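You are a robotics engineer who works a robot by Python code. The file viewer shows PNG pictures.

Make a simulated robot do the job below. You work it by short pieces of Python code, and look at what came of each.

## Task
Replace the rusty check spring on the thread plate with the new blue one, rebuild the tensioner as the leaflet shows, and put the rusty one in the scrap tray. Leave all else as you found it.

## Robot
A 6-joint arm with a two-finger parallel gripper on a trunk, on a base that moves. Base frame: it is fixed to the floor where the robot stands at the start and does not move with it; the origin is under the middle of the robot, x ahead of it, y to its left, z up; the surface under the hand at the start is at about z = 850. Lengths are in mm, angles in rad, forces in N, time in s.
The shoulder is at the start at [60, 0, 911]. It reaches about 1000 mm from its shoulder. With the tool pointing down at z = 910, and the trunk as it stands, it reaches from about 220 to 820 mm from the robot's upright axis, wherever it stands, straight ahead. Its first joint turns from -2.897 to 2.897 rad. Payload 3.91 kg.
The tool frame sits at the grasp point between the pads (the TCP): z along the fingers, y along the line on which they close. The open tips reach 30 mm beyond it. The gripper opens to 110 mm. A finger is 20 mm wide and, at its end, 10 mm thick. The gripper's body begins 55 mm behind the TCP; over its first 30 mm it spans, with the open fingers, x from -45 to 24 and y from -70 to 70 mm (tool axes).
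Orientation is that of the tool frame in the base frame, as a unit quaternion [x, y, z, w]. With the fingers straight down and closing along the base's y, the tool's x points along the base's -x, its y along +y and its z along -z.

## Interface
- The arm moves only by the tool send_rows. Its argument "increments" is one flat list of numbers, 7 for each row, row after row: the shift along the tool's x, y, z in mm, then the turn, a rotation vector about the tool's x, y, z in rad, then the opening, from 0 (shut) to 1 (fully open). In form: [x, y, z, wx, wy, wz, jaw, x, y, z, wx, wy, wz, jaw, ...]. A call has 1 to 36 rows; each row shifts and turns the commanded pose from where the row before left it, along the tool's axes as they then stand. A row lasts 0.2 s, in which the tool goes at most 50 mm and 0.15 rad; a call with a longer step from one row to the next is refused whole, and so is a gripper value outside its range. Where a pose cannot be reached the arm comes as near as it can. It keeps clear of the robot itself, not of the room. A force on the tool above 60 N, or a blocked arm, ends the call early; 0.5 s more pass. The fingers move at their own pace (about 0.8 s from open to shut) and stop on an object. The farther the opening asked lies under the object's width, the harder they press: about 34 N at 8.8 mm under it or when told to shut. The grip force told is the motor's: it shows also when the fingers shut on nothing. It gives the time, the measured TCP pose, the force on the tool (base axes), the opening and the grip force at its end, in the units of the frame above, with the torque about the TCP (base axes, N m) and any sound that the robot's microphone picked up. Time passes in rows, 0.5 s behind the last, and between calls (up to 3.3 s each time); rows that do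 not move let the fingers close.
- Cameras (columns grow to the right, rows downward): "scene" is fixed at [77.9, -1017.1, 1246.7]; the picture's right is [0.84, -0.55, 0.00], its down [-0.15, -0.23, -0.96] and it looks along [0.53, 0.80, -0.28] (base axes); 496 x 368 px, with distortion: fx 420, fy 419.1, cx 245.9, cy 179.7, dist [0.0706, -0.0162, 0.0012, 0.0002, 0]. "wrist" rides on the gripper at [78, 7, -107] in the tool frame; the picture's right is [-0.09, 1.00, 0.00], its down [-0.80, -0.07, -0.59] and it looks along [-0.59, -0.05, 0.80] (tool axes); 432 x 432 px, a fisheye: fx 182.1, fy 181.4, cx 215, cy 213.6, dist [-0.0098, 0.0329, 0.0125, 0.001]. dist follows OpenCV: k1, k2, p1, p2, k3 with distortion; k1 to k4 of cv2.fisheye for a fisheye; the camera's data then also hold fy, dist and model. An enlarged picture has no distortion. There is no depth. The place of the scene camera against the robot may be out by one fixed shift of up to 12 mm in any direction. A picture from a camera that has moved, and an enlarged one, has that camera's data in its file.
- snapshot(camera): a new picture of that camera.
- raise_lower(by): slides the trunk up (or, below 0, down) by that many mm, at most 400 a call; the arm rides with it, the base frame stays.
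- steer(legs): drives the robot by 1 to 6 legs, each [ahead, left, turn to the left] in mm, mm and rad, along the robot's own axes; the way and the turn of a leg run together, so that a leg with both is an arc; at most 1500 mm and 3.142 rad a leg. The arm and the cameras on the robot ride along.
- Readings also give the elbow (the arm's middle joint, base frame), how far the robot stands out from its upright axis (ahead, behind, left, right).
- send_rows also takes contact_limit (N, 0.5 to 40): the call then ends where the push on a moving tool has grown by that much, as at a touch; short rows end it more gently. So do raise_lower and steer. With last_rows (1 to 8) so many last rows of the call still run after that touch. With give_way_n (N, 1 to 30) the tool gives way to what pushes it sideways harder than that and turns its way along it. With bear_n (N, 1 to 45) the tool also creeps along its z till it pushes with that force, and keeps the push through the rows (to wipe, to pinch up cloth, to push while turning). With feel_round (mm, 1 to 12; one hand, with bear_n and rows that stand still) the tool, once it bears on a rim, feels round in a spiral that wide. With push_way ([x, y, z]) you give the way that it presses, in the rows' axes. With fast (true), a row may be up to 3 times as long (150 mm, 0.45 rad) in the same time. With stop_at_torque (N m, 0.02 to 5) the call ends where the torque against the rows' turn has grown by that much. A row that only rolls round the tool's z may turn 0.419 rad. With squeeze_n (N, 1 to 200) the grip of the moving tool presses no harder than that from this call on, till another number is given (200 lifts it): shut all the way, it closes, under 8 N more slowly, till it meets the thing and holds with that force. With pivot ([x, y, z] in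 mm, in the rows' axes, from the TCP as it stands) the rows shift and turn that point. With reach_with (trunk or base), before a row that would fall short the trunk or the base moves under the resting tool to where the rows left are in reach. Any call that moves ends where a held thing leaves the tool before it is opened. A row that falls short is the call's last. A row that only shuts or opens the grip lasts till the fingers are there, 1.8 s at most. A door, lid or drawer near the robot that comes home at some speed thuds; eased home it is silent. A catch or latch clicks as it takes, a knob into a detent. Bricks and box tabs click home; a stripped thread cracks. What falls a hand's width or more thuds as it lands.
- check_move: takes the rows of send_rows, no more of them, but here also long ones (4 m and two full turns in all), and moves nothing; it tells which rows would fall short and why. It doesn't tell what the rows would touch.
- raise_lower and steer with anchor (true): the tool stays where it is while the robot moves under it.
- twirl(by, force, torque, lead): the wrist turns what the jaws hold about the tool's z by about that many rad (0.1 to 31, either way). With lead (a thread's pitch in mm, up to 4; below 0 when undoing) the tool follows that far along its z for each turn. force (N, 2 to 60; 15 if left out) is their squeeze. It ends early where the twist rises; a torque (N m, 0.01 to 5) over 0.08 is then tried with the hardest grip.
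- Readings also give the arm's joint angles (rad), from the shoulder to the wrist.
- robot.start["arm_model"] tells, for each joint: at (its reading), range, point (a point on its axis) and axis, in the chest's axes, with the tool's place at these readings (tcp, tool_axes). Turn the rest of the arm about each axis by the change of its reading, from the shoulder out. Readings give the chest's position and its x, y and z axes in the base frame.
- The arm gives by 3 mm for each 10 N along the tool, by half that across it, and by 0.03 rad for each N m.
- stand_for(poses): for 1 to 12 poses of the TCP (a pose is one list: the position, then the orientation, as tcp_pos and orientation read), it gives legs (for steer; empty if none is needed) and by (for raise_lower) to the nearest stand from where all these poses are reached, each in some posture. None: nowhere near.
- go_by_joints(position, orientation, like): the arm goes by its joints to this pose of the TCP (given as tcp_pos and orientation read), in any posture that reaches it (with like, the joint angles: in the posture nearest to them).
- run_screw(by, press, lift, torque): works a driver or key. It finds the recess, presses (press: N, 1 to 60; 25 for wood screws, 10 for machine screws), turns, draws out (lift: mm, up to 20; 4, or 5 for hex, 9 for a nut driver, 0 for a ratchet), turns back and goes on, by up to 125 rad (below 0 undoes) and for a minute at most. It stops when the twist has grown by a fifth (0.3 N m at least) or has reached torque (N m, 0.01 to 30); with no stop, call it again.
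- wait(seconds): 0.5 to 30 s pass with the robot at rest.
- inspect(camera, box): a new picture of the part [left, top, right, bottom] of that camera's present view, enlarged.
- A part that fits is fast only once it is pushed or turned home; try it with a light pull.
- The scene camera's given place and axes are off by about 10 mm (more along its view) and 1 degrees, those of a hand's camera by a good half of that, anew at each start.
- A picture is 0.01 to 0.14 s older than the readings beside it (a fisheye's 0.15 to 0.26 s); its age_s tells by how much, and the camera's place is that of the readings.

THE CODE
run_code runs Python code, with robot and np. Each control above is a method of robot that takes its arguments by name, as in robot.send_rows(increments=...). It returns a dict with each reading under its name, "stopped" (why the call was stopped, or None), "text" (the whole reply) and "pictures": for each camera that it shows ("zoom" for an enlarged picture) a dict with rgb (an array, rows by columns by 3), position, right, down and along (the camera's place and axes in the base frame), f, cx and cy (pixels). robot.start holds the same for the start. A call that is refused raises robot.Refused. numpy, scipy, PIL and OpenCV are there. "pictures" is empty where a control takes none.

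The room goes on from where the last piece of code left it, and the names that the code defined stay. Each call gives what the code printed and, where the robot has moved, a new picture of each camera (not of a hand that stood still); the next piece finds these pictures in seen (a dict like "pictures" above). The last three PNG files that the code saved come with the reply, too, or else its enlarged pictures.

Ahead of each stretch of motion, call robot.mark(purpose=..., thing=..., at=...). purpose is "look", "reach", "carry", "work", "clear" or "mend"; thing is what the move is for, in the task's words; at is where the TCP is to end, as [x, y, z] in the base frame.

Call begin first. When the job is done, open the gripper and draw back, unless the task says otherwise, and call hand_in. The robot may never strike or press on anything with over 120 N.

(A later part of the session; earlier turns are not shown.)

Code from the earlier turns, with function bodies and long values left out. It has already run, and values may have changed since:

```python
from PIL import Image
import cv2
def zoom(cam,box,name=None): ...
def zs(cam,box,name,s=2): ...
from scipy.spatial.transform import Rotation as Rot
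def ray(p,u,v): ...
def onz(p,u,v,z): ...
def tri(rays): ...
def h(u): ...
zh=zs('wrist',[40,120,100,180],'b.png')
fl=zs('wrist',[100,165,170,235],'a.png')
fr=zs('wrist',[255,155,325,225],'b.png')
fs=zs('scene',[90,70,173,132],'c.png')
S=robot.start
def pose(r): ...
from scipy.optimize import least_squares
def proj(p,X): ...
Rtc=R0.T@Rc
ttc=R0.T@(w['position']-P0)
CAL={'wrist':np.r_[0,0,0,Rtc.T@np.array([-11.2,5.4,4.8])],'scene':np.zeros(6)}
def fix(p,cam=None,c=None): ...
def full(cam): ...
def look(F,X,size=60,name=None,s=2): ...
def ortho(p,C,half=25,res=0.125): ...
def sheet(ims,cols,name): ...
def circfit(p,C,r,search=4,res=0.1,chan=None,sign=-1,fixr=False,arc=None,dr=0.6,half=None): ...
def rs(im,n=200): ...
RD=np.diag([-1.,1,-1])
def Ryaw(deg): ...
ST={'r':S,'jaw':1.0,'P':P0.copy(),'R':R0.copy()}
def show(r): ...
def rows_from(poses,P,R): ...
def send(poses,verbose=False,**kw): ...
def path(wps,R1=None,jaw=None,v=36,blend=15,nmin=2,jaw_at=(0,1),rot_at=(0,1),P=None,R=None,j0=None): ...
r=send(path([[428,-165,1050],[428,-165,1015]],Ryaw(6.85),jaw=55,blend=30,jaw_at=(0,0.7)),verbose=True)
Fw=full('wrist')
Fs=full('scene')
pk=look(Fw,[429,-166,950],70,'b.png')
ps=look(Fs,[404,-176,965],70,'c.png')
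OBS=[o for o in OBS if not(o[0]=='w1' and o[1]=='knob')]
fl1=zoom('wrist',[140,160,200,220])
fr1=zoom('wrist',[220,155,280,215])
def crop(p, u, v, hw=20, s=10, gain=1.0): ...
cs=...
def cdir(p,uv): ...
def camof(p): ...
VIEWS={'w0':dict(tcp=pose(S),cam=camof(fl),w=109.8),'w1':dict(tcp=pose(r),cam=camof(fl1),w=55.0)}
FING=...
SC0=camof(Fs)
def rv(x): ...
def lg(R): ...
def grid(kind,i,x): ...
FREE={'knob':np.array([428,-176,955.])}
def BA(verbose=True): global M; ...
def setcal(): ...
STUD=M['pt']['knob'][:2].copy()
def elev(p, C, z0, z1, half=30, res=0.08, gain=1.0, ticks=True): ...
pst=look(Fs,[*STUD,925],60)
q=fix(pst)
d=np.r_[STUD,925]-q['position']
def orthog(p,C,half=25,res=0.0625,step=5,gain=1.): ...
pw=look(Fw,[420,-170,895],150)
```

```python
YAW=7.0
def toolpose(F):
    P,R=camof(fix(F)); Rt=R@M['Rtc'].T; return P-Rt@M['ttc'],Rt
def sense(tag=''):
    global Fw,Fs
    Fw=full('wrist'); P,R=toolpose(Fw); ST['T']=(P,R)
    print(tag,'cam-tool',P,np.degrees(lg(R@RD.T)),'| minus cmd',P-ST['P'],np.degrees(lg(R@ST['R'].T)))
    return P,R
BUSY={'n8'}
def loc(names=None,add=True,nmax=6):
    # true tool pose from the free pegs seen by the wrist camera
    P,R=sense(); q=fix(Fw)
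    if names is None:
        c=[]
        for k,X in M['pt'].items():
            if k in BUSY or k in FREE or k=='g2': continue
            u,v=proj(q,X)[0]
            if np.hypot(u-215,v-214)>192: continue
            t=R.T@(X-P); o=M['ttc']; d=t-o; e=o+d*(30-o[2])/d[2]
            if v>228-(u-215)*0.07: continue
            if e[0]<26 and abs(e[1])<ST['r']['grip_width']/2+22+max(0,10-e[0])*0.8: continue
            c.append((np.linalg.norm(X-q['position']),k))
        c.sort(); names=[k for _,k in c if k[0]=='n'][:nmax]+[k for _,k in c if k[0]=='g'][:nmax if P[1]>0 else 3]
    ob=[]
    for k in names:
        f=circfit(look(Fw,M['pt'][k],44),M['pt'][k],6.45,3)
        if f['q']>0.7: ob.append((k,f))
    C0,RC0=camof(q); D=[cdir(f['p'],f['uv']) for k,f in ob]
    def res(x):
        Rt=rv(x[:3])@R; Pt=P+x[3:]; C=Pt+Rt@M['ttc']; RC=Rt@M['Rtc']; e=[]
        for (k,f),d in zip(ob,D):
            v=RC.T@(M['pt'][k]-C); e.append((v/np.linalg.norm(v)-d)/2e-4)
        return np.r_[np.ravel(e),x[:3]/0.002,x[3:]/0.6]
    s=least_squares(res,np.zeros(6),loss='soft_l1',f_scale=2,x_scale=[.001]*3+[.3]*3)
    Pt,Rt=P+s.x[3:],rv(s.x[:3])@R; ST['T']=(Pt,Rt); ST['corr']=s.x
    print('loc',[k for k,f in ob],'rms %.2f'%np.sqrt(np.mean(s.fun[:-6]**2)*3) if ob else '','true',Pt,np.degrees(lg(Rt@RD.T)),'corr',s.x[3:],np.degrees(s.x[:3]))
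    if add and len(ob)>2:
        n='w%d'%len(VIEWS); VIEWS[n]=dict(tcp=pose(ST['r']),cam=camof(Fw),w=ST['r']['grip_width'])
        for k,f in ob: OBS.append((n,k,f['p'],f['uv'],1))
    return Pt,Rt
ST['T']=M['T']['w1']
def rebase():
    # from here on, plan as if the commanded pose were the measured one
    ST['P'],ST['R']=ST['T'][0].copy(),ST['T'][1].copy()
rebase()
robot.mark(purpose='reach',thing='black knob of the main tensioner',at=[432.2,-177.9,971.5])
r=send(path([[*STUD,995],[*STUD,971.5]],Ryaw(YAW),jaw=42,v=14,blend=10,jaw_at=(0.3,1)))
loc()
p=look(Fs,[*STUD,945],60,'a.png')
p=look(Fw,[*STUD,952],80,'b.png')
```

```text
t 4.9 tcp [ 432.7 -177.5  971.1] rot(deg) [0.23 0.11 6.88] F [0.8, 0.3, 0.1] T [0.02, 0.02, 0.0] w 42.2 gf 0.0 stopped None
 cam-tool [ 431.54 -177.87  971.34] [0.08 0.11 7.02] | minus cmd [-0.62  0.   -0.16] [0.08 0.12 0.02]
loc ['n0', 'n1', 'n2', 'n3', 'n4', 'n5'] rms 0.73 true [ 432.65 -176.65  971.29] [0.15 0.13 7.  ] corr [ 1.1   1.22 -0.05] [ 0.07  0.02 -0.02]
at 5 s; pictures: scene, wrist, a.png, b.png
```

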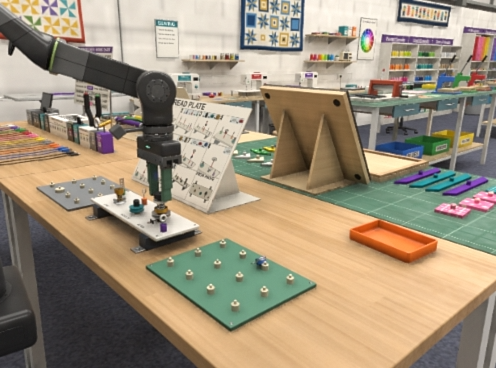

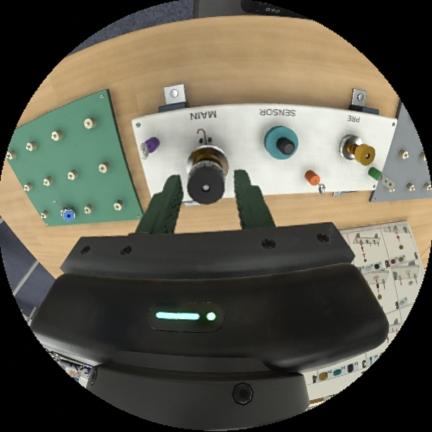

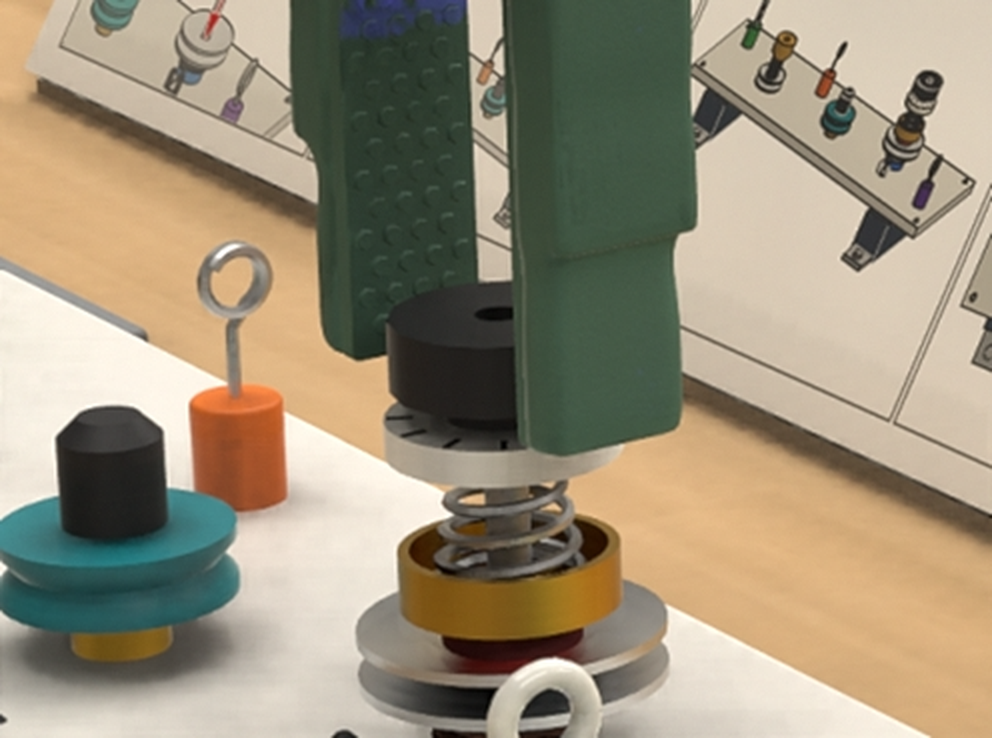

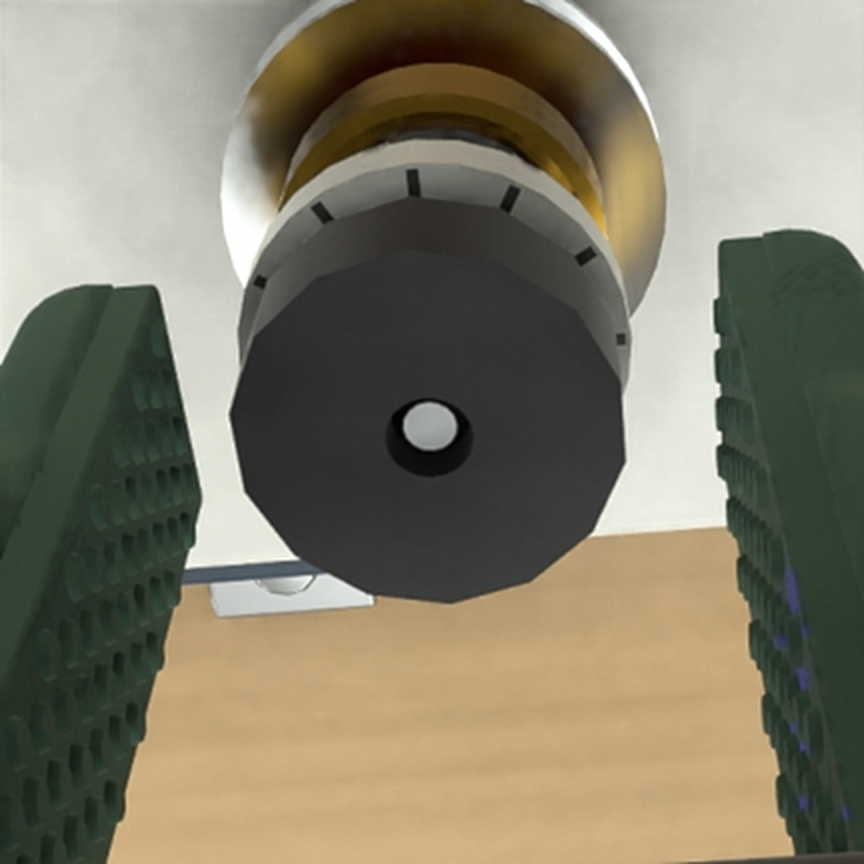

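```python
def tcam(p):
    # picture with the wrist camera's true place (last loc); 'none' = no more correction
    if p['cam']!='wrist': return p
    P,R=ST['T']; q=dict(p); q['position']=P+R@M['ttc']; q['right'],q['down'],q['along']=(R@M['Rtc']).T; q['cam']='none'; return q
CAL['none']=np.zeros(6)
f=circfit(tcam(p),np.r_[STUD,952.6],14.8,2,sign=0,dr=0.8); print(f['X'],f['r'],f['q']); OBS.append(('w2','knob',f['p'],f['uv'],0.7))
f=circfit(tcam(p),np.r_[STUD,951.3],2.1,2,sign=-1,dr=0.5); print('stud top',f['X'],f['r'],f['q']); OBS.append(('w2','stud',f['p'],f['uv'],1))
f=circfit(pk,np.r_[STUD,951.3],2.1,2,sign=-1,dr=0.5); print('stud top',f['X'],f['r'],f['q']); OBS.append(('w1','stud',f['p'],f['uv'],1))
f=circfit(zh,np.r_[STUD,951.3],2.1,2,sign=-1,dr=0.5,arc=[(170,10)]); print('stud top',f['X'],f['r'],f['q']); OBS.append(('w0','stud',f['p'],f['uv'],0.5))
FREE['stud']=np.r_[STUD,951.3]
for k in ['g4','g8']:
    f=circfit(look(Fw,M['pt'][k],36),M['pt'][k],6.45,4); print(k,f['X'],f['q'])
    if f['q']>0.6: OBS.append(('w2',k,f['p'],f['uv'],1))
BA(); setcal()
```

```text
[ 432.25 -177.83  952.6 ] 14.764880114494018 0.6416666666666667
stud top [ 431.95 -177.79  951.3 ] 2.036799604412264 1.0
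stud top [ 432.19 -177.94  951.3 ] 2.0402281057347778 1.0
stud top [ 431.88 -176.91  951.3 ] 2.1048880592047396 1.0
g4 [385.83 139.35 867.52] 0.8333333333333334
g8 [449.41 147.97 867.52] 0.48333333333333334
grid [ 323.81  132.82    0.13  383.02 -331.94    0.13   64.1   867.33] [7.27 7.23] finger [9.66 0.96]
ttc [  67.07   10.61 -104.75] rot [-0.26  0.04 -0.5 ] nominal [  77.05    6.62 -107.08]
scene [ 6.81  1.32 -4.8 ] [-0.48 -0.71 -1.04]
w0 20 rms 0.58 max 1.7
w1 16 rms 0.78 max 1.56
w2 9 rms 0.75 max 1.26
s 22 rms 0.39 max 0.74
fing [0.99 1.71 0.38 0.31 1.05 1.14 0.77 1.34 0.25 0.55 1.12]
[[ 0.63 -1.41 -0.65 -0.72 -0.55 -0.72  0.11 -0.15  0.03 -0.77  0.05  0.09]
 [-0.33  0.45  0.67 -0.36  0.43  1.13 -1.43 -1.06  0.34  0.4   0.11  0.16]
 [-0.25  0.77 -0.02 -0.54 -0.14  0.52  1.19  1.29 -0.37  0.33 -0.08 -0.25]]
knob [ 432.09 -178.27  952.54]
stud [ 432.09 -178.26  950.74]
w0 [ 463.21   78.1  1099.98] [-0.08  0.05  0.03]
w1 [ 427.44 -166.78 1014.84] [-0.15 -0.18  6.55]
w2 [ 432.57 -177.11  971.09] [0.17 0.1  6.94]
at 5 s; pictures: 110_zoom.png, 111_zoom.png
```

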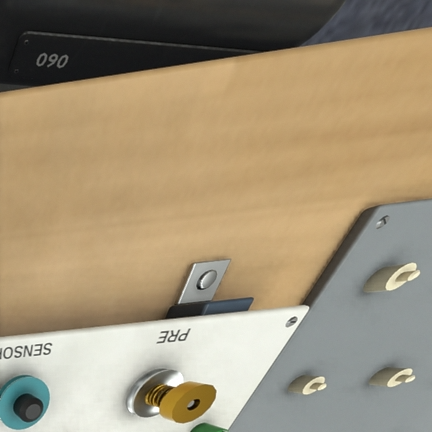

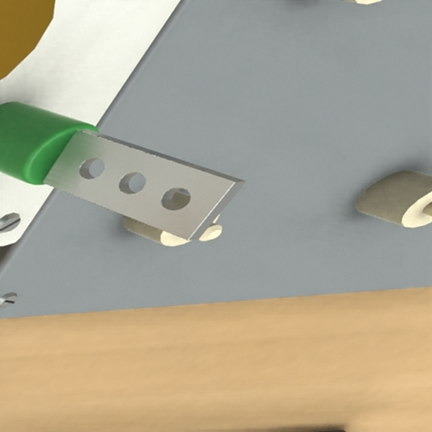

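```python
STUD=M['pt']['stud'][:2].copy(); ST['T']=M['T']['w2']; rebase()
G=np.r_[STUD,971.2]; RY=Ryaw(YAW)
r=send([(G,RY,33/110),(G,RY,0)])
robot.mark(purpose='work',thing='pull the black knob off the stud',at=[*map(float,STUD),976.])
r=send([(G+[0,0,dz],RY,0) for dz in (1,2,3.5,5,7)],contact_limit=25,verbose=True)
p=look(Fs,[*STUD,945],60,'a.png')
```

```text
t 5.9 tcp [ 432.2 -177.8  972.7] rot(deg) [ 0.   -0.11  7.  ] F [1.1, -0.9, 1.2] T [0.06, 0.03, -0.01] w 28.9 gf 33.7 stopped None
time_s: 7.2
tcp_pos: [432.2, -177.8, 972.8]
orientation: [-0.061, 0.998, 0.001, 0.001]
contact_force: [2.6, 0.9, -17.4]
torque: [0.02, -0.12, -0.02]
grip_width: 28.9
grasp_force: 33.9
joint angles: [0.29, 0.297, 0.0, 1.587, 0.003, 1.255, -0.414]
elbow: [134.5, -23.0, 1338.8]
joints allow a turn about the tool's z of: [3.316, -2.443]
trunk travel left (down, up): [-326.0, 214.0]
robot x, y, heading: [1.2, 3.3, -0.001]
stands out: [498.0, 280.0, 280.0, 280.0]
chest position: [1.9, -0.6, 910.6]
chest axes: [[1.0, 0.0001, -0.0017], [-0.0001, 1.0, 0.0006], [0.0017, -0.0006, 1.0]]
t 7.2 tcp [ 432.2 -177.8  972.8] rot(deg) [ 0.11 -0.11  7.  ] F [2.6, 0.9, -17.4] T [0.02, -0.12, -0.02] w 28.9 gf 33.9 stopped None
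at 7 s; pictures: scene, wrist, a.png
```

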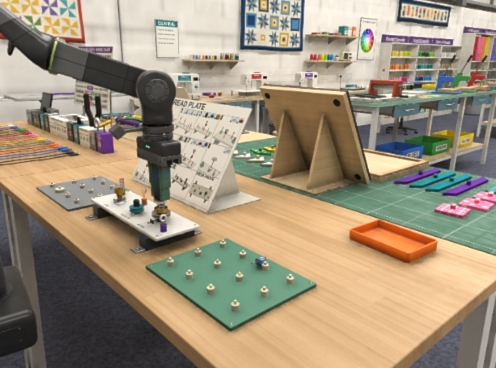

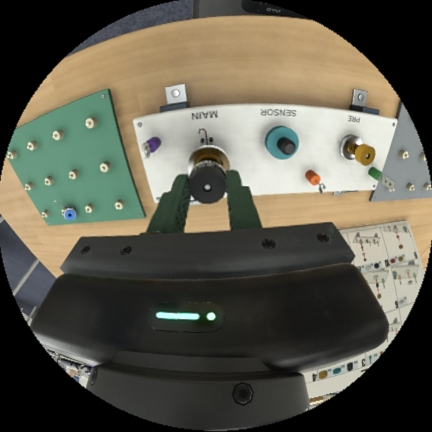

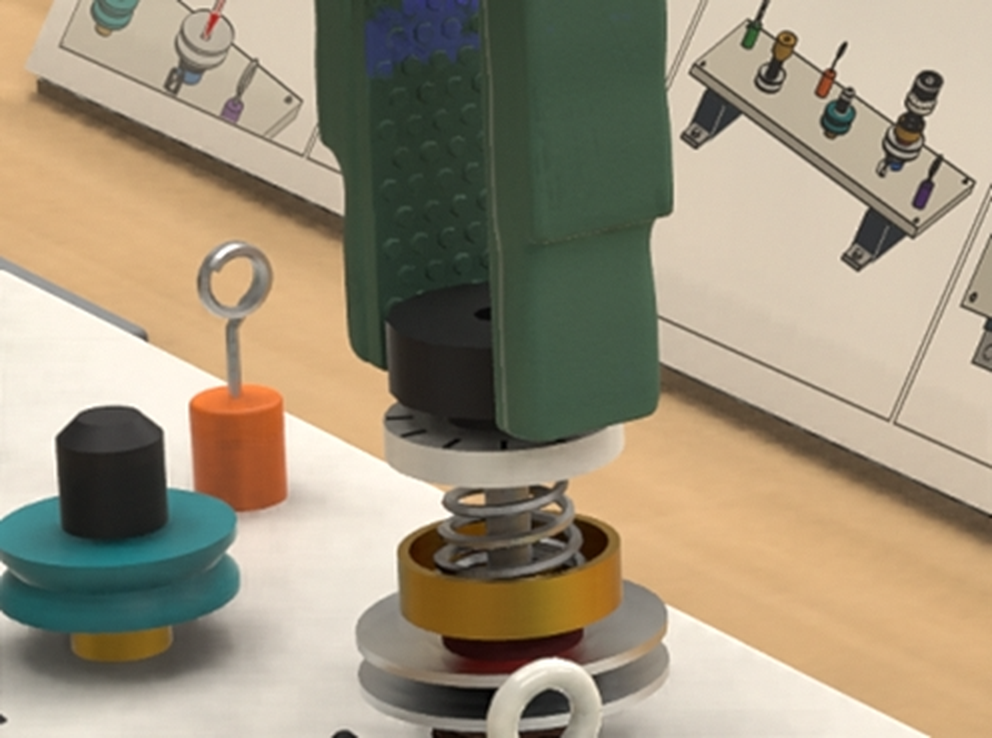

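```python
r=send([(G+[0,0,dz],RY,0) for dz in (8,9,10,10.7)],contact_limit=13,verbose=True)
p=look(Fs,[*STUD,945],60,'a.png')
```

```text
time_s: 8.2
tcp_pos: [432.2, -177.8, 972.8]
orientation: [-0.061, 0.998, 0.0, 0.001]
contact_force: [3.7, -1.2, -24.5]
torque: [-0.04, -0.16, -0.01]
grip_width: 28.9
grasp_force: 34.2
joint angles: [0.29, 0.295, 0.0, 1.587, 0.003, 1.255, -0.41]
elbow: [133.7, -19.7, 1335.3]
joints allow a turn about the tool's z of: [3.316, -2.443]
trunk travel left (down, up): [-326.0, 214.0]
robot x, y, heading: [1.2, 3.3, -0.001]
stands out: [498.0, 280.0, 280.0, 280.0]
chest position: [2.3, -1.1, 910.7]
chest axes: [[1.0, -0.0001, -0.0021], [0.0001, 1.0, 0.001], [0.0021, -0.001, 1.0]]
t 8.2 tcp [ 432.2 -177.8  972.8] rot(deg) [ 0.   -0.11  7.  ] F [3.7, -1.2, -24.5] T [-0.04, -0.16, -0.01] w 28.9 gf 34.2 stopped None
at 8 s; pictures: scene, wrist, a.png
```

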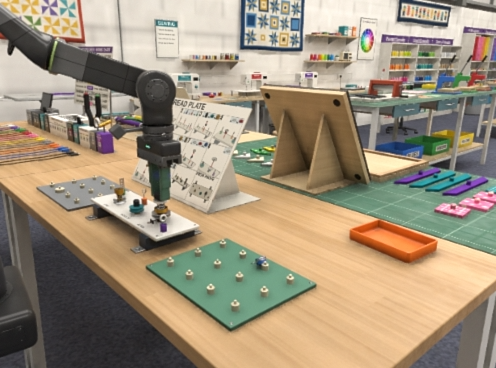

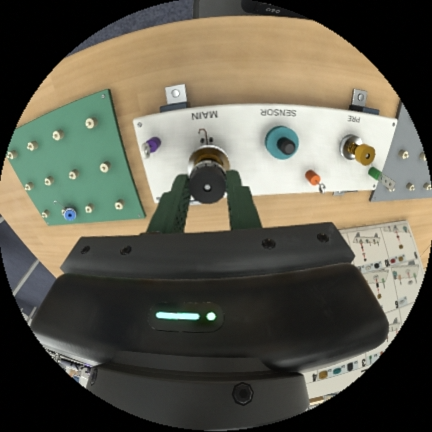

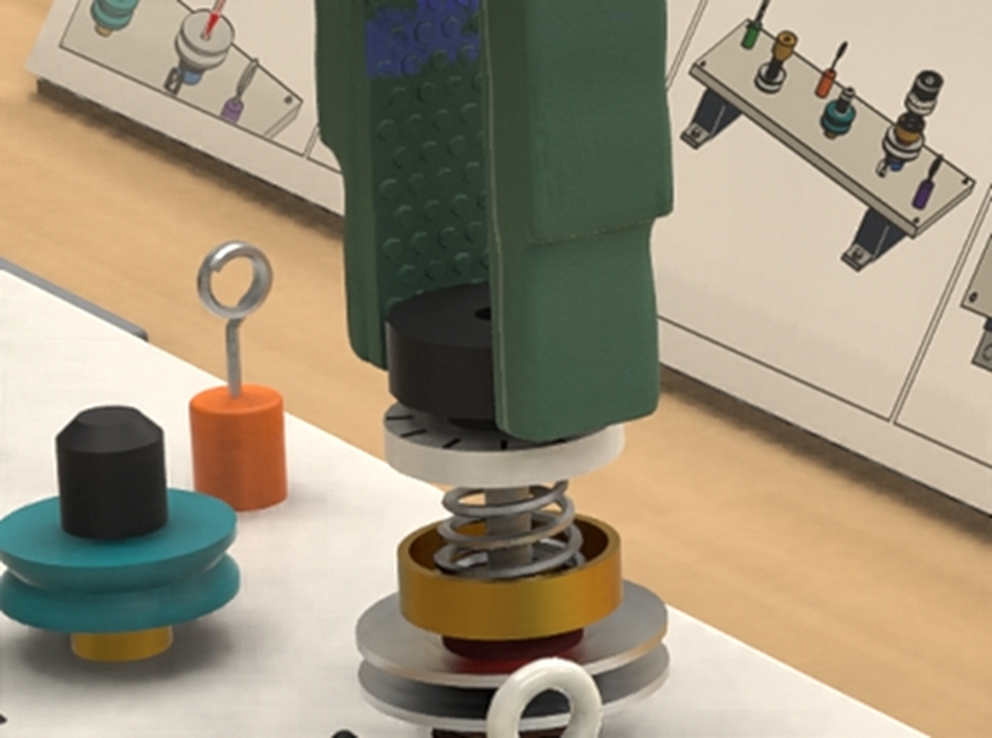

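```python
robot.mark(purpose='work',thing='turn the black knob loose',at=[*map(float,STUD),973.])
ps_=[(G+[0,0,6],RY,0),(G+[0,0,3.5],RY,0)]+[(G+[0,0,3.5],Ryaw(YAW+a),0) for a in (3,8,15,23,32,42,51.4)]
r=send(ps_,stop_at_torque=0.5,verbose=True)
p=look(Fs,[*STUD,945],60,'a.png')
```

```text
time_s: 10.4
tcp_pos: [432.2, -177.7, 972.9]
orientation: [-0.49, 0.872, 0.002, 0.001]
contact_force: [0.6, 2.4, -7.9]
torque: [0.01, -0.02, -0.03]
grip_width: 28.9
grasp_force: 33.9
joint angles: [0.291, 0.3, 0.0, 1.583, 0.005, 1.258, -1.316]
elbow: [135.4, -23.2, 1336.5]
joints allow a turn about the tool's z of: [4.189, -1.571]
trunk travel left (down, up): [-326.0, 214.0]
robot x, y, heading: [1.2, 3.3, -0.001]
stands out: [498.0, 280.0, 280.0, 280.0]
chest position: [0.5, 0.3, 911.1]
chest axes: [[1.0, 0.0001, -0.001], [-0.0001, 1.0, 0.0003], [0.001, -0.0003, 1.0]]
t 10.4 tcp [ 432.2 -177.7  972.9] rot(deg) [ 0.24 -0.12 58.67] F [0.6, 2.4, -7.9] T [0.01, -0.02, -0.03] w 28.9 gf 33.9 stopped None
at 10 s; pictures: scene, wrist, a.png
```

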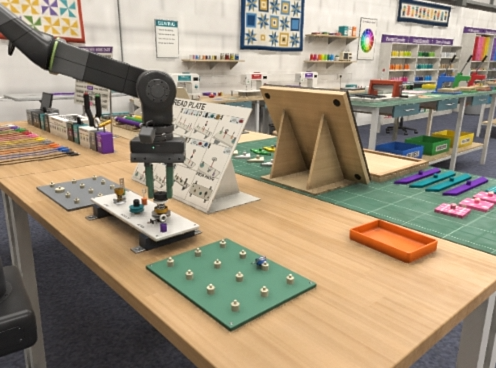

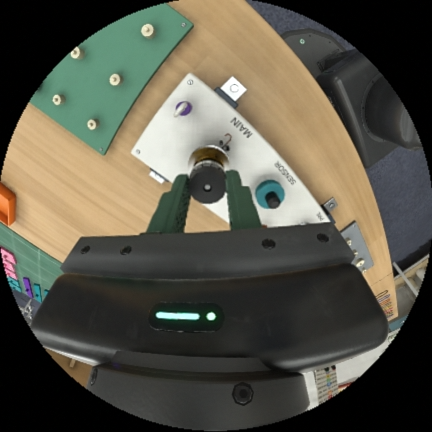

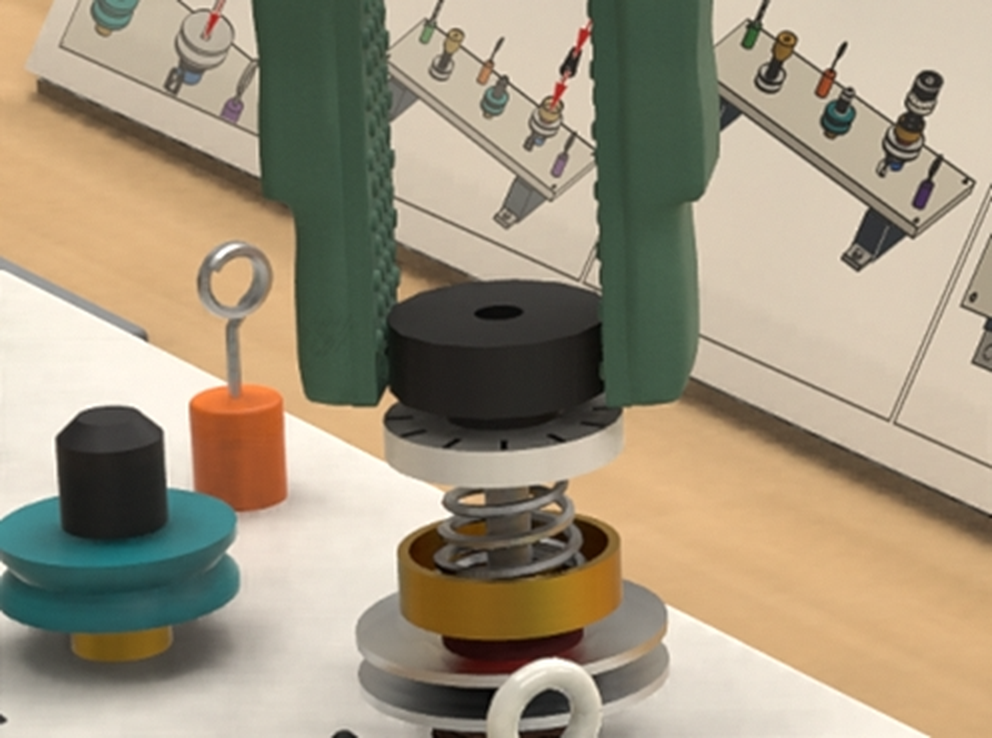

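```python
def shift(pa,pb,z0,z1,half=6,C=None,res=0.05,maxs=1.5,dz0=0):
    C=STUD if C is None else C
    a=elev(pa,C,z0,z1,half,res,ticks=False).astype(np.float32).mean(-1)
    b=elev(pb,C,z0+dz0-maxs,z1+dz0+maxs,half+1,res,ticks=False).astype(np.float32).mean(-1)
    m=cv2.matchTemplate(b,a,cv2.TM_CCOEFF_NORMED); _,mx,_,l=cv2.minMaxLoc(m)
    y=l[1]; dy=0
    if 0<y<m.shape[0]-1: dy=0.5*(m[y-1,l[0]]-m[y+1,l[0]])/(m[y-1,l[0]]-2*m[y,l[0]]+m[y+1,l[0]])
    return round(l[0]*res-1,2),round(float(dz0+maxs-(y+dy)*res),3),round(mx,3)
for i in range(2):
    p=look(Fs,[*STUD,940],60)
    print('hole',shift(pst,p,950,955,5),'dial',shift(pst,p,926,934,8),'cup',shift(pst,p,904,916,8))
loc(names=['n0','n1','n2','n4','n5'])
Image.fromarray(np.hstack([elev(pst,STUD,920,960,20,gain=1.6),elev(p,STUD,920,960,20,gain=1.6)])).save('a.png')
```

```text
hole (0.05, 0.12, 0.986) dial (0.05, -0.061, 0.992) cup (-0.1, -0.09, 0.981)
hole (0.05, 0.121, 0.987) dial (0.05, -0.061, 0.992) cup (-0.1, -0.091, 0.981)
 cam-tool [ 432.27 -178.09  972.64] [ 0.22 -0.1  58.68] | minus cmd [ 0.18  0.16 -2.06] [0.23 0.02 0.28]
loc []  true [ 432.27 -178.09  972.64] [ 0.22 -0.1  58.68] corr [0. 0. 0.] [0. 0. 0.]
at 10 s; pictures: a.png
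```

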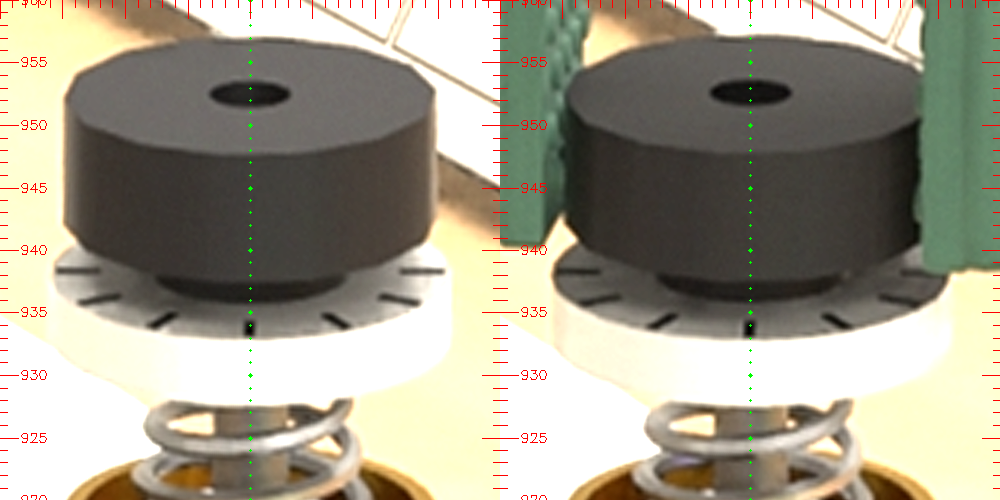

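```python
vis=[]
for k in ['n0','n1','n2','n4','n5']:
    pp=look(Fw,M['pt'][k],44)
    f=circfit(pp,M['pt'][k],6.45,8); print(k,f['X']-M['pt'][k],f['q'],pp['position'],Fw['position'],proj(fix(Fw),M['pt'][k])); vis+= [rs(f['vis']),rs(pp['rgb'])]
sheet(vis,5,'a.png')
```

```text
n0 [6.39 1.65 0.  ] 0.3 [ 386.6 -240.9 1079.5] [ 386.6 -240.9 1079.5] [[158.71  23.4 ]]
n1 [8.71 6.57 0.  ] 0.24166666666666667 [ 386.6 -240.9 1079.5] [ 386.6 -240.9 1079.5] [[120.54  70.25]]
n2 [ 7.14 -0.13  0.  ] 0.43333333333333335 [ 386.6 -240.9 1079.5] [ 386.6 -240.9 1079.5] [[ 92.46 114.13]]
n4 [7.38 0.34 0.  ] 0.35833333333333334 [ 386.6 -240.9 1079.5] [ 386.6 -240.9 1079.5] [[81.9  38.18]]
n5 [8.08 6.4  0.  ] 0.35 [ 386.6 -240.9 1079.5] [ 386.6 -240.9 1079.5] [[58.33 85.2 ]]
at 10 s; pictures: a.png
```

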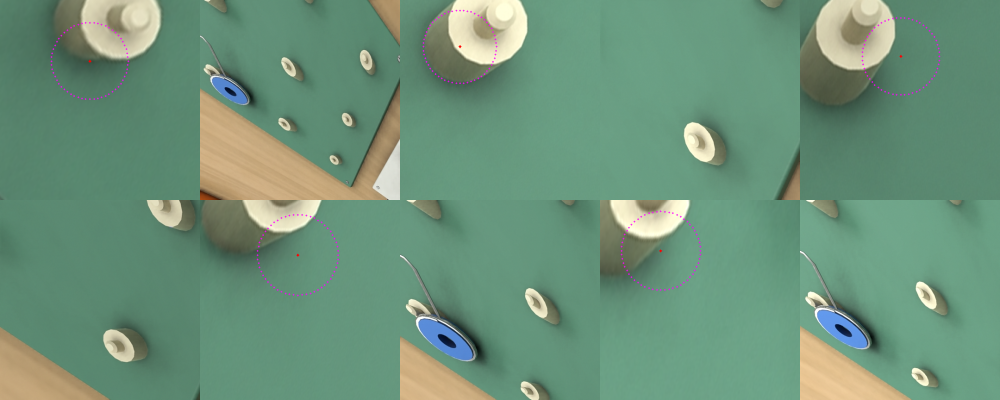

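```python
print(Fw['age_s'],pp['age_s'])
r=robot.wait(seconds=0.5); show(r); ST['r']=r
sense()
print(Fw['age_s'])
vis=[]
for k in ['n0','n1','n2','n4','n5']:
    pp=look(Fw,M['pt'][k],44)
    f=circfit(pp,M['pt'][k],6.45,8); print(k,f['X']-M['pt'][k],f['q']); vis+= [rs(f['vis'])]
sheet(vis,5,'a.png')
```

```text
0.216 0.216
t 10.9 tcp [ 432.2 -177.8  972.9] rot(deg) [ 0.24 -0.12 58.67] F [0.9, 2.7, -7.2] T [-0.02, -0.07, 0.02] w 28.9 gf 33.9 stopped None
 cam-tool [ 432.26 -178.08  972.65] [ 0.23 -0.09 58.68] | minus cmd [ 0.17  0.18 -2.05] [0.23 0.03 0.28]
0.228
n0 [0.09 0.05 0.  ] 0.9916666666666667
n1 [0.07 0.24 0.  ] 1.0
n2 [0.08 0.19 0.  ] 1.0
n4 [0.09 0.15 0.  ] 1.0
n5 [0.08 0.16 0.  ] 0.9083333333333333
at 11 s; pictures: scene, wrist, a.png
```

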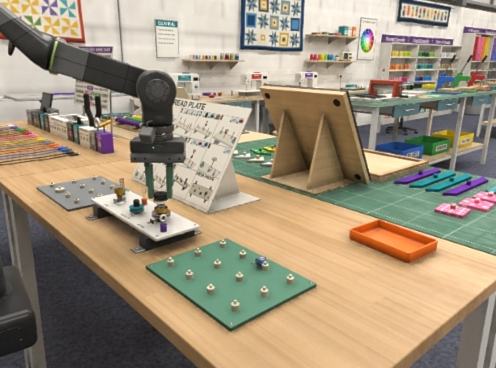

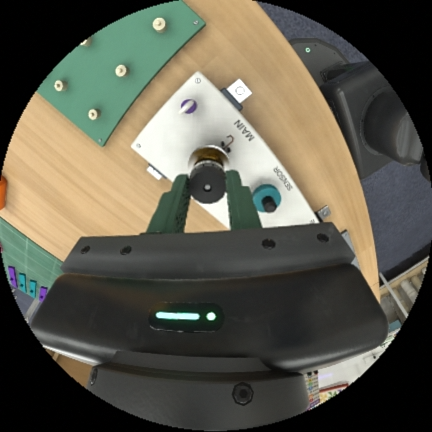

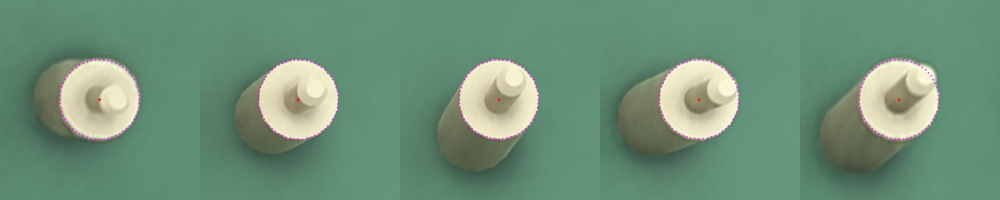

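```python
loc(names=['n0','n1','n2','n4','n5'])
pA=look(Fs,[*STUD,940],60)
ps_=path([G+[0,0,2.6]],Ryaw(YAW+128.6)); ps_+=[ps_[-1]]*2
r=send(ps_,stop_at_torque=0.5,verbose=True)
pB=look(Fs,[*STUD,940],60,'a.png')
print('hole',shift(pA,pB,950,955,4),'cup',shift(pA,pB,904,916,8))
sense()
```

```text
cam-tool [ 432.26 -178.08  972.65] [ 0.23 -0.09 58.68] | minus cmd [ 0.17  0.18 -2.05] [0.23 0.03 0.28]
loc ['n0', 'n1', 'n2', 'n4', 'n5'] rms 0.94 true [ 432.16 -178.26  972.64] [ 0.22 -0.14 58.66] corr [-0.1  -0.18 -0.  ] [ 0.01 -0.04 -0.02]
time_s: 14.5
tcp_pos: [432.1, -177.7, 973.1]
orientation: [0.927, -0.374, -0.001, -0.001]
contact_force: [1.7, 2.0, -4.8]
mean force: [1.56, 2.17, -4.54]
torque: [-0.01, -0.05, -0.02]
grip_width: 28.9
grasp_force: 34.0
joint angles: [0.29, 0.302, 0.0, 1.581, 0.002, 1.262, -2.662]
elbow: [135.4, -23.2, 1336.5]
joints allow a turn about the tool's z of: [5.585, -0.349]
trunk travel left (down, up): [-326.0, 214.0]
robot x, y, heading: [1.2, 3.3, -0.001]
stands out: [508.0, 280.0, 280.0, 280.0]
chest position: [0.5, 0.4, 911.1]
chest axes: [[1.0, 0.0001, -0.001], [-0.0001, 1.0, 0.0003], [0.001, -0.0003, 1.0]]
t 14.5 tcp [ 432.1 -177.7  973.1] rot(deg) [  0.15  -0.15 136.06] F [1.7, 2.0, -4.8] T [-0.01, -0.05, -0.02] w 28.9 gf 34.0 stopped None
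hole (-0.8, -1.5, 0.123) cup (0.0, -0.003, 0.998)
 cam-tool [ 432.7  -178.34  972.76] [  0.29  -0.15 135.87] | minus cmd [ 0.61 -0.08 -1.04] [0.19 0.16 0.27]
at 15 s; pictures: scene, wrist, a.png
```

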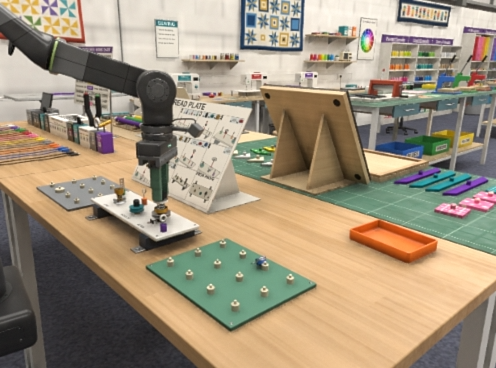

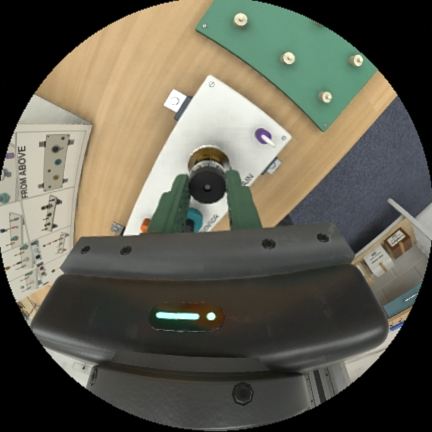

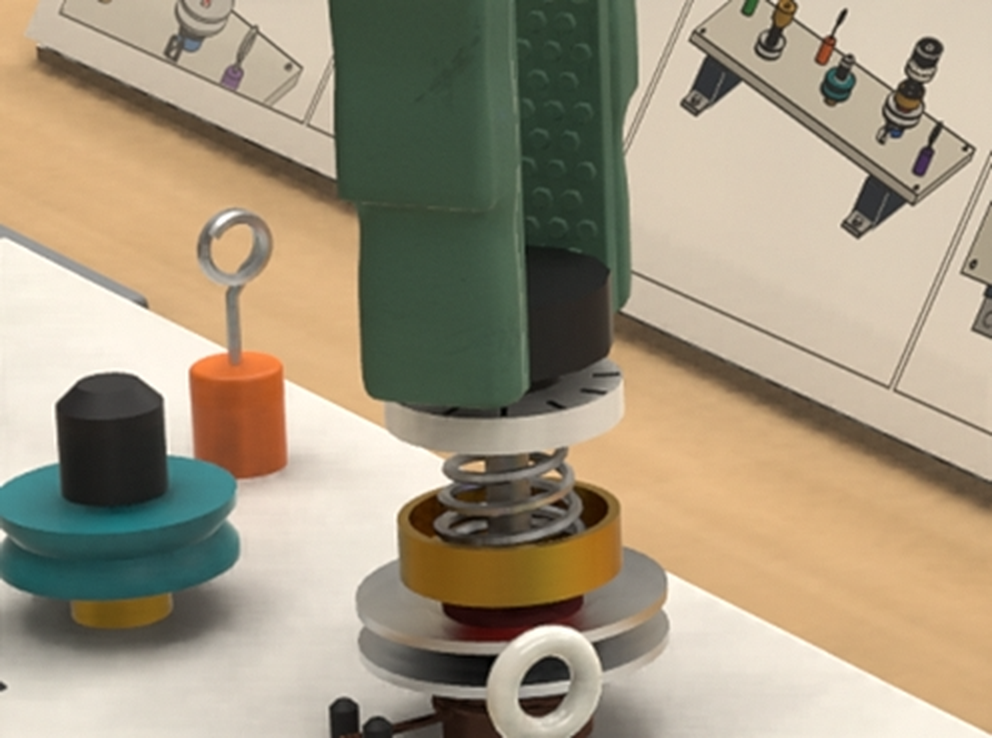

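```python
loc(names=['n0','n1','n2','n3'])
BA(); setcal()
STUD=M['pt']['stud'][:2].copy()
robot.mark(purpose='work',thing='unscrew the black knob',at=[*map(float,STUD),976.])
r=robot.twirl(by=-12.6,lead=-1.0,force=15); print(r['text']); ST['r']=r
r=robot.wait(seconds=0.5); ST['r']=r
pB=look(Fs,[*STUD,940],60,'a.png')
print('hole',shift(pA,pB,950,955,3,maxs=4),'cup',shift(pA,pB,904,916,8))
sense()
```

```text
cam-tool [ 432.7  -178.34  972.76] [  0.29  -0.15 135.87] | minus cmd [ 0.61 -0.08 -1.04] [0.19 0.16 0.27]
loc ['n0', 'n1', 'n2', 'n3'] rms 0.69 true [ 432.44 -178.46  972.3 ] [  0.33  -0.08 135.82] corr [-0.26 -0.13 -0.45] [-0.03  0.05 -0.05]
grid [ 323.85  132.82    0.13  383.2  -331.56    0.13   64.05  867.63] [7.29 7.25] finger [9.66 0.94]
ttc [  67.08   10.64 -104.65] rot [-0.25  0.03 -0.49] nominal [  77.24    6.51 -106.94]
scene [ 7.55  2.13 -4.81] [-0.48 -0.71 -1.02]
w0 20 rms 0.58 max 1.7
w1 16 rms 0.78 max 1.54
w2 9 rms 0.77 max 1.28
w3 5 rms 0.94 max 1.68
w4 4 rms 0.88 max 1.28
s 22 rms 0.38 max 0.7
fing [0.94 1.62 0.34 0.27 1.01 1.1  0.62 1.31 0.22 0.53 1.13]
[[ 0.62 -1.22 -0.42 -0.67 -0.38 -0.44 -0.21 -0.3   0.04 -0.73  0.09  0.15]
 [-0.12  0.96  1.04 -0.32  0.57  1.42 -1.51 -0.92  0.47  0.45  0.11  0.23]
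 [-0.04  1.3   0.41 -0.5   0.    0.81  1.12  1.45 -0.18  0.39 -0.08 -0.18]
 [ 0.11 -0.33 -0.08 -0.2  -0.06  0.23 -0.06 -0.22  0.09  0.11 -0.3  -0.11]
 [ 0.39 -0.91 -0.92  0.06  0.67 -1.52 -0.44  0.43 -0.41 -0.2  -0.12 -0.09]]
knob [ 432.18 -178.    952.77]
stud [ 432.17 -177.98  950.96]
w0 [ 463.21   78.19 1100.09] [-0.08  0.07  0.06]
w1 [ 427.54 -166.52 1015.02] [-0.15 -0.16  6.59]
w2 [ 432.68 -176.85  971.3 ] [0.17 0.12 6.97]
w3 [ 432.26 -177.97  972.86] [ 0.21 -0.11 58.69]
w4 [ 432.3  -178.16  972.64] [  0.24  -0.12 135.88]
time_s: 50.9
tcp_pos: [432.0, -178.4, 975.4]
orientation: [0.362, 0.932, 0.0, 0.0]
contact_force: [0.5, 0.7, -0.2]
mean force: [-0.1, 0.16, -2.99]
torque: [0.0, 0.01, -0.01]
grip_width: 45.4
grasp_force: 0.1
joint angles: [0.288, 0.297, 0.0, 1.58, 0.002, 1.267, 0.454]
elbow: [135.3, -23.3, 1337.9]
trunk travel left (down, up): [-326.0, 214.0]
robot x, y, heading: [1.2, 3.3, -0.001]
stands out: [497.0, 280.0, 280.0, 280.0]
chest position: [0.1, 0.2, 911.2]
chest axes: [[1.0, 0.0, -0.0005], [0.0, 1.0, 0.0004], [0.0005, -0.0004, 1.0]]
fingers rolled: -12.601
strokes: 6
hole (1.0, 2.231, 0.16) cup (0.0, -0.001, 0.998)
 cam-tool [ 431.5  -177.26  976.37] [ -0.01   0.17 -42.46] | minus cmd [-0.59  1.    2.57] [  -0.24    0.08 -178.06]
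at 51 s; pictures: scene, wrist, a.png
```

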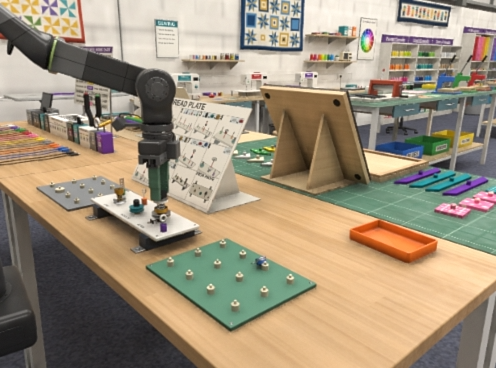

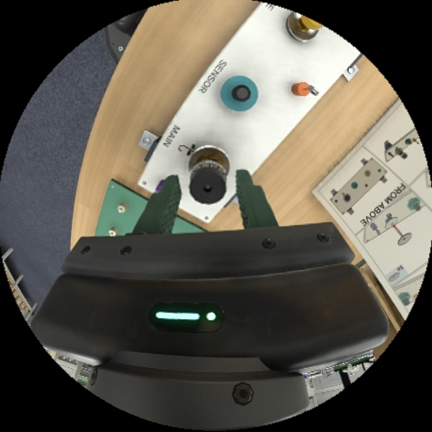

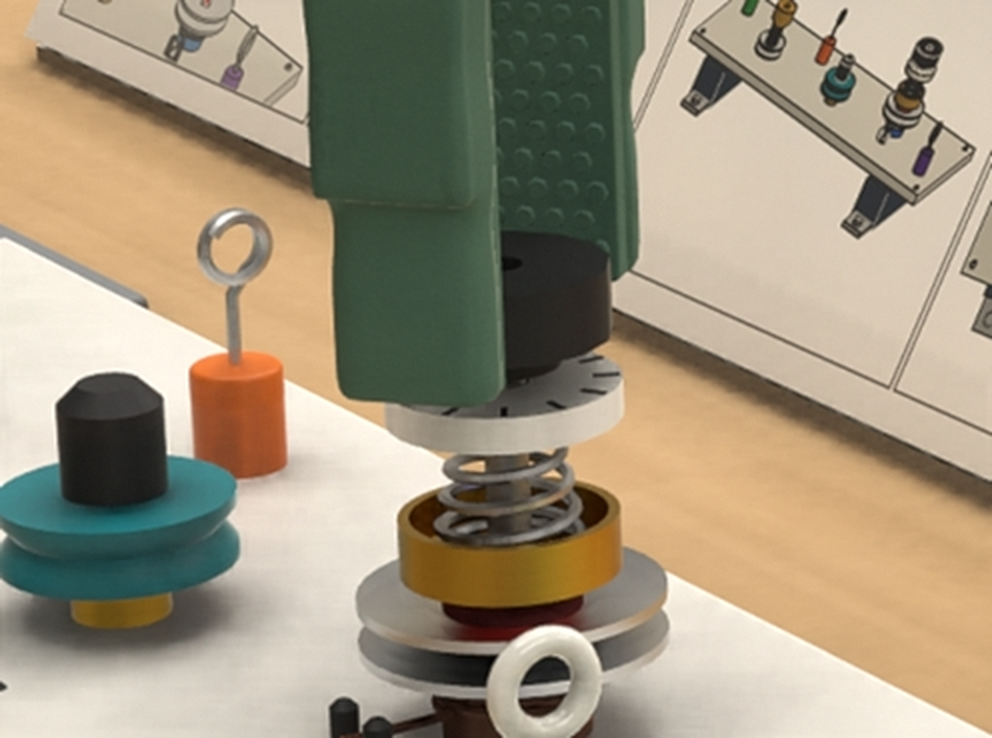

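```python
p=look(Fw,[*STUD,955],70,'b.png')
f=circfit(p,np.r_[STUD,955.1],14.8,3,sign=0,dr=0.8); P,R=ST['T']; print(f['X'],f['r'],f['q'],'in tool',R.T@(f['X']-P))
r=robot.twirl(by=-31,lead=-1.0,force=15); print(r['text']); ST['r']=r
r=robot.wait(seconds=0.5); ST['r']=r
pB=look(Fs,[*STUD,945],60)
Image.fromarray(elev(pB,STUD,915,975,35,gain=1.4)).save('a.png')
sense()
```

```text
[ 432.24 -178.05  955.1 ] 14.789528454929266 0.625 in tool [-1.14 -0.06 21.26]
time_s: 78.4
tcp_pos: [431.2, -178.5, 981.9]
orientation: [0.898, -0.44, 0.003, 0.002]
contact_force: [-0.2, 0.2, 0.1]
torque: [-0.01, 0.0, 0.02]
grip_width: 29.3
grasp_force: 12.8
joint angles: [0.288, 0.288, 0.0, 1.571, -0.003, 1.276, -2.519]
elbow: [129.0, -23.2, 1336.2]
trunk travel left (down, up): [-326.0, 214.0]
robot x, y, heading: [1.2, 3.3, -0.001]
stands out: [496.0, 280.0, 280.0, 280.0]
chest position: [0.1, 0.2, 911.1]
chest axes: [[1.0, 0.0, -0.0006], [0.0, 1.0, 0.0004], [0.0006, -0.0004, 1.0]]
fingers rolled: -12.392
strokes: 5
stopped: it has come off its thread and is still held
 cam-tool [ 432.52 -179.21  982.51] [ -0.39   0.15 127.9 ] | minus cmd [ 0.43 -0.95  8.71] [-0.23 -0.25 -7.7 ]
at 79 s; pictures: scene, wrist, b.png, a.png
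```

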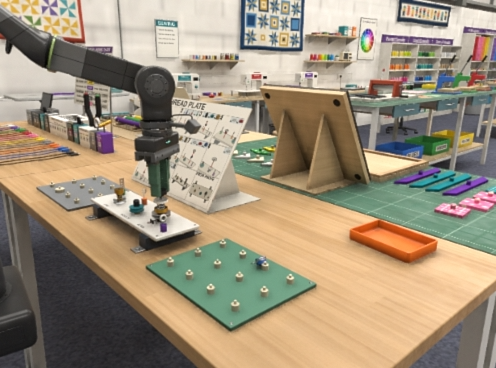

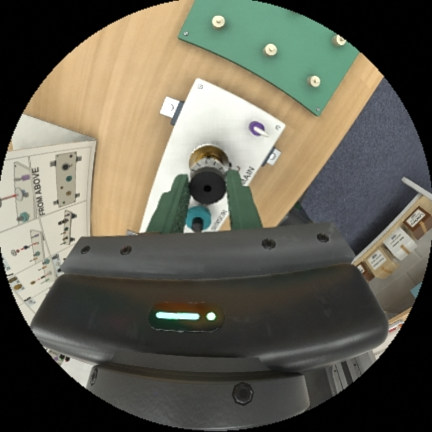

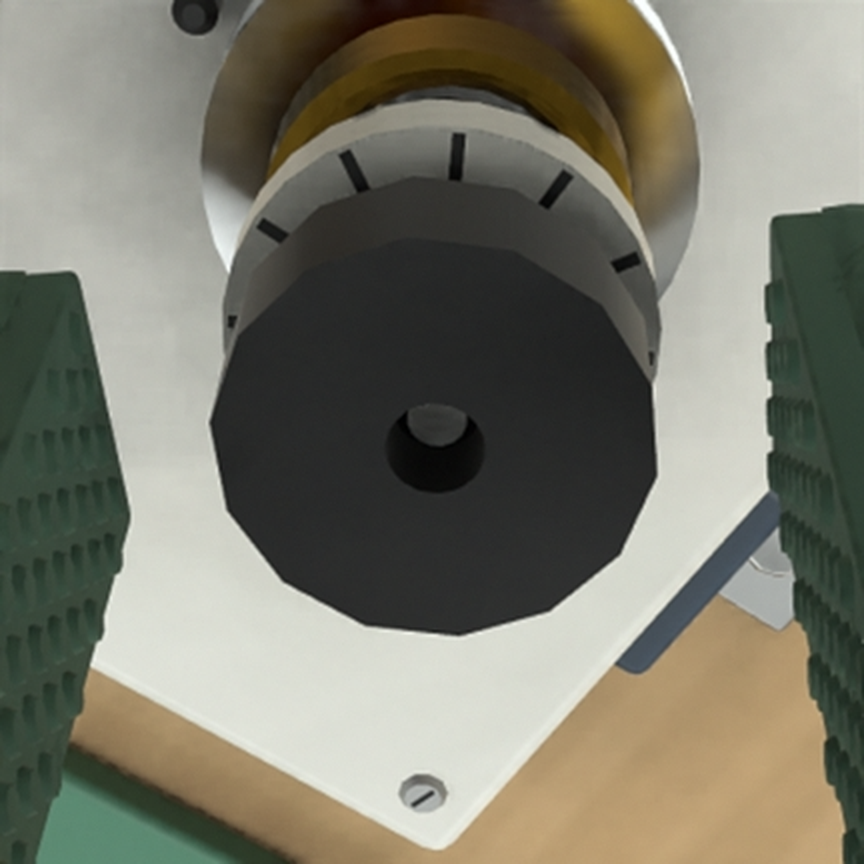

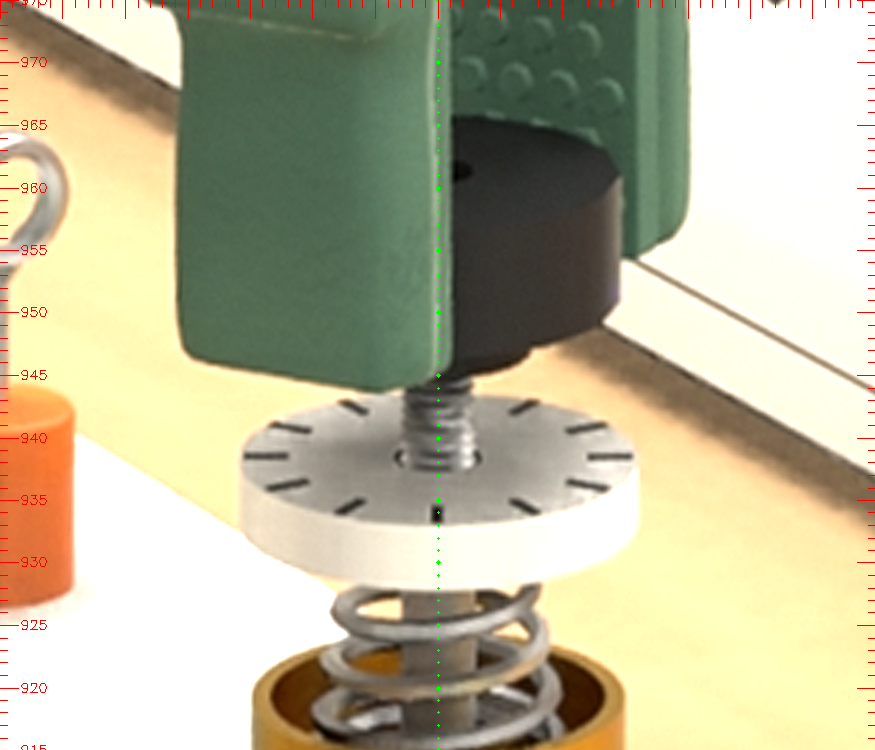

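```python
P,R=loc(names=['n0','n1','n2','n3'])
def held(r_,z,name=None,sign=0,search=3,dr=0.8,arc=None,size=80,chan=None,quiet=False):
    # circle of a held part at tool depth z, measured in the tool frame (drawn as if the tool stood upright at yaw 0)
    P,R=ST['T']; p=look(Fw,P+R@np.array([0,0,z]),size)
    q=dict(p); q['position']=RD@M['ttc']; q['right'],q['down'],q['along']=(RD@M['Rtc']).T; q['cam']='none'
    f=circfit(q,np.array([0,0,-z]),r_,search,sign=sign,dr=dr,arc=arc,chan=chan)
    X=RD@f['X']; X2=M['ttc']+(X-M['ttc'])*r_/f['r']
    if not quiet: print('held',X,'r %.2f q %.2f'%(f['r'],f['q']),'by size',X2)
    if name: Image.fromarray(rs(f['vis'],500)).save(name)
    ST['hp']=q
    return X,X2
hk,_=held(14.78,20.8)
rebase(); ST['jaw']=0.0
PEG={k:M['pt'][k].copy() for k in M['pt']}
ZP=867.6; R45=Ryaw(45)
def over(xy,zb,off,R):
    # TCP so that the tool-frame point off is at (xy,zb)
    return np.r_[xy[:2],zb]-R@np.array(off,float)
def still(ps_,n=2): return ps_+[ps_[-1]]*n
offk=np.r_[hk[:2],20.8+14.2]
T=over(PEG['n4'],ZP+10,offk,R45)
robot.mark(purpose='carry',thing='black knob to a free peg',at=[float(x) for x in over(PEG['n4'],ZP,offk,R45)])
ps_=path([P+[0,0,30],[T[0],T[1]+20,P[2]+10],[T[0],T[1],T[2]+35],T],R45,blend=20,rot_at=(0.07,0.93)); print(len(ps_))
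r=send(still(ps_),squeeze_n=15)
BUSY.add('n4')
P,R=loc(); hk,_=held(14.78,20.8,'b.png')
print('bottom',P+R@np.r_[hk[:2],35]-PEG['n4'])
def side(C,z0,z1,half=35,name='a.png',gain=1.2,size=70,res=0.08):
    p=look(Fs,[C[0],C[1],(z0+z1)/2],size); Image.fromarray(elev(p,C,z0,z1,half,res,gain=gain)).save(name); return p
p=side(PEG['n4'],855,905)
```

```text
cam-tool [ 432.52 -179.21  982.51] [ -0.39   0.15 127.9 ] | minus cmd [ 0.43 -0.95  8.71] [-0.23 -0.25 -7.7 ]
loc ['n0', 'n1', 'n2', 'n3'] rms 0.17 true [ 432.35 -178.63  982.21] [ -0.36   0.11 127.85] corr [-0.17  0.58 -0.3 ] [ 0.04  0.01 -0.06]
held [-0.69 -0.18 20.8 ] r 14.84 q 0.81 by size [-0.42 -0.14 20.3 ]
20
t 83.5 tcp [ 455.5 -388.3  911.7] rot(deg) [ 0.12  0.   45.28] F [-0.4, 0.4, 0.1] T [0.02, -0.02, 0.04] w 29.0 gf 15.0 stopped None
 cam-tool [ 454.48 -389.3   912.99] [ 0.11  0.09 45.35] | minus cmd [ 0.27 -1.93  0.39] [0.07 0.13 0.35]
loc ['n6', 'n3', 'n7', 'n0', 'n10', 'n11'] rms 0.54 true [ 454.62 -387.11  912.67] [-0.06  0.07 45.37] corr [ 0.13  2.19 -0.32] [-0.14 -0.08  0.03]
held [-0.66 -0.27 20.8 ] r 14.94 q 0.68 by size [ 0.05 -0.16 19.49]
bottom [ 0.42  0.14 10.04]
at 83 s; pictures: scene, wrist, b.png, a.png
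```

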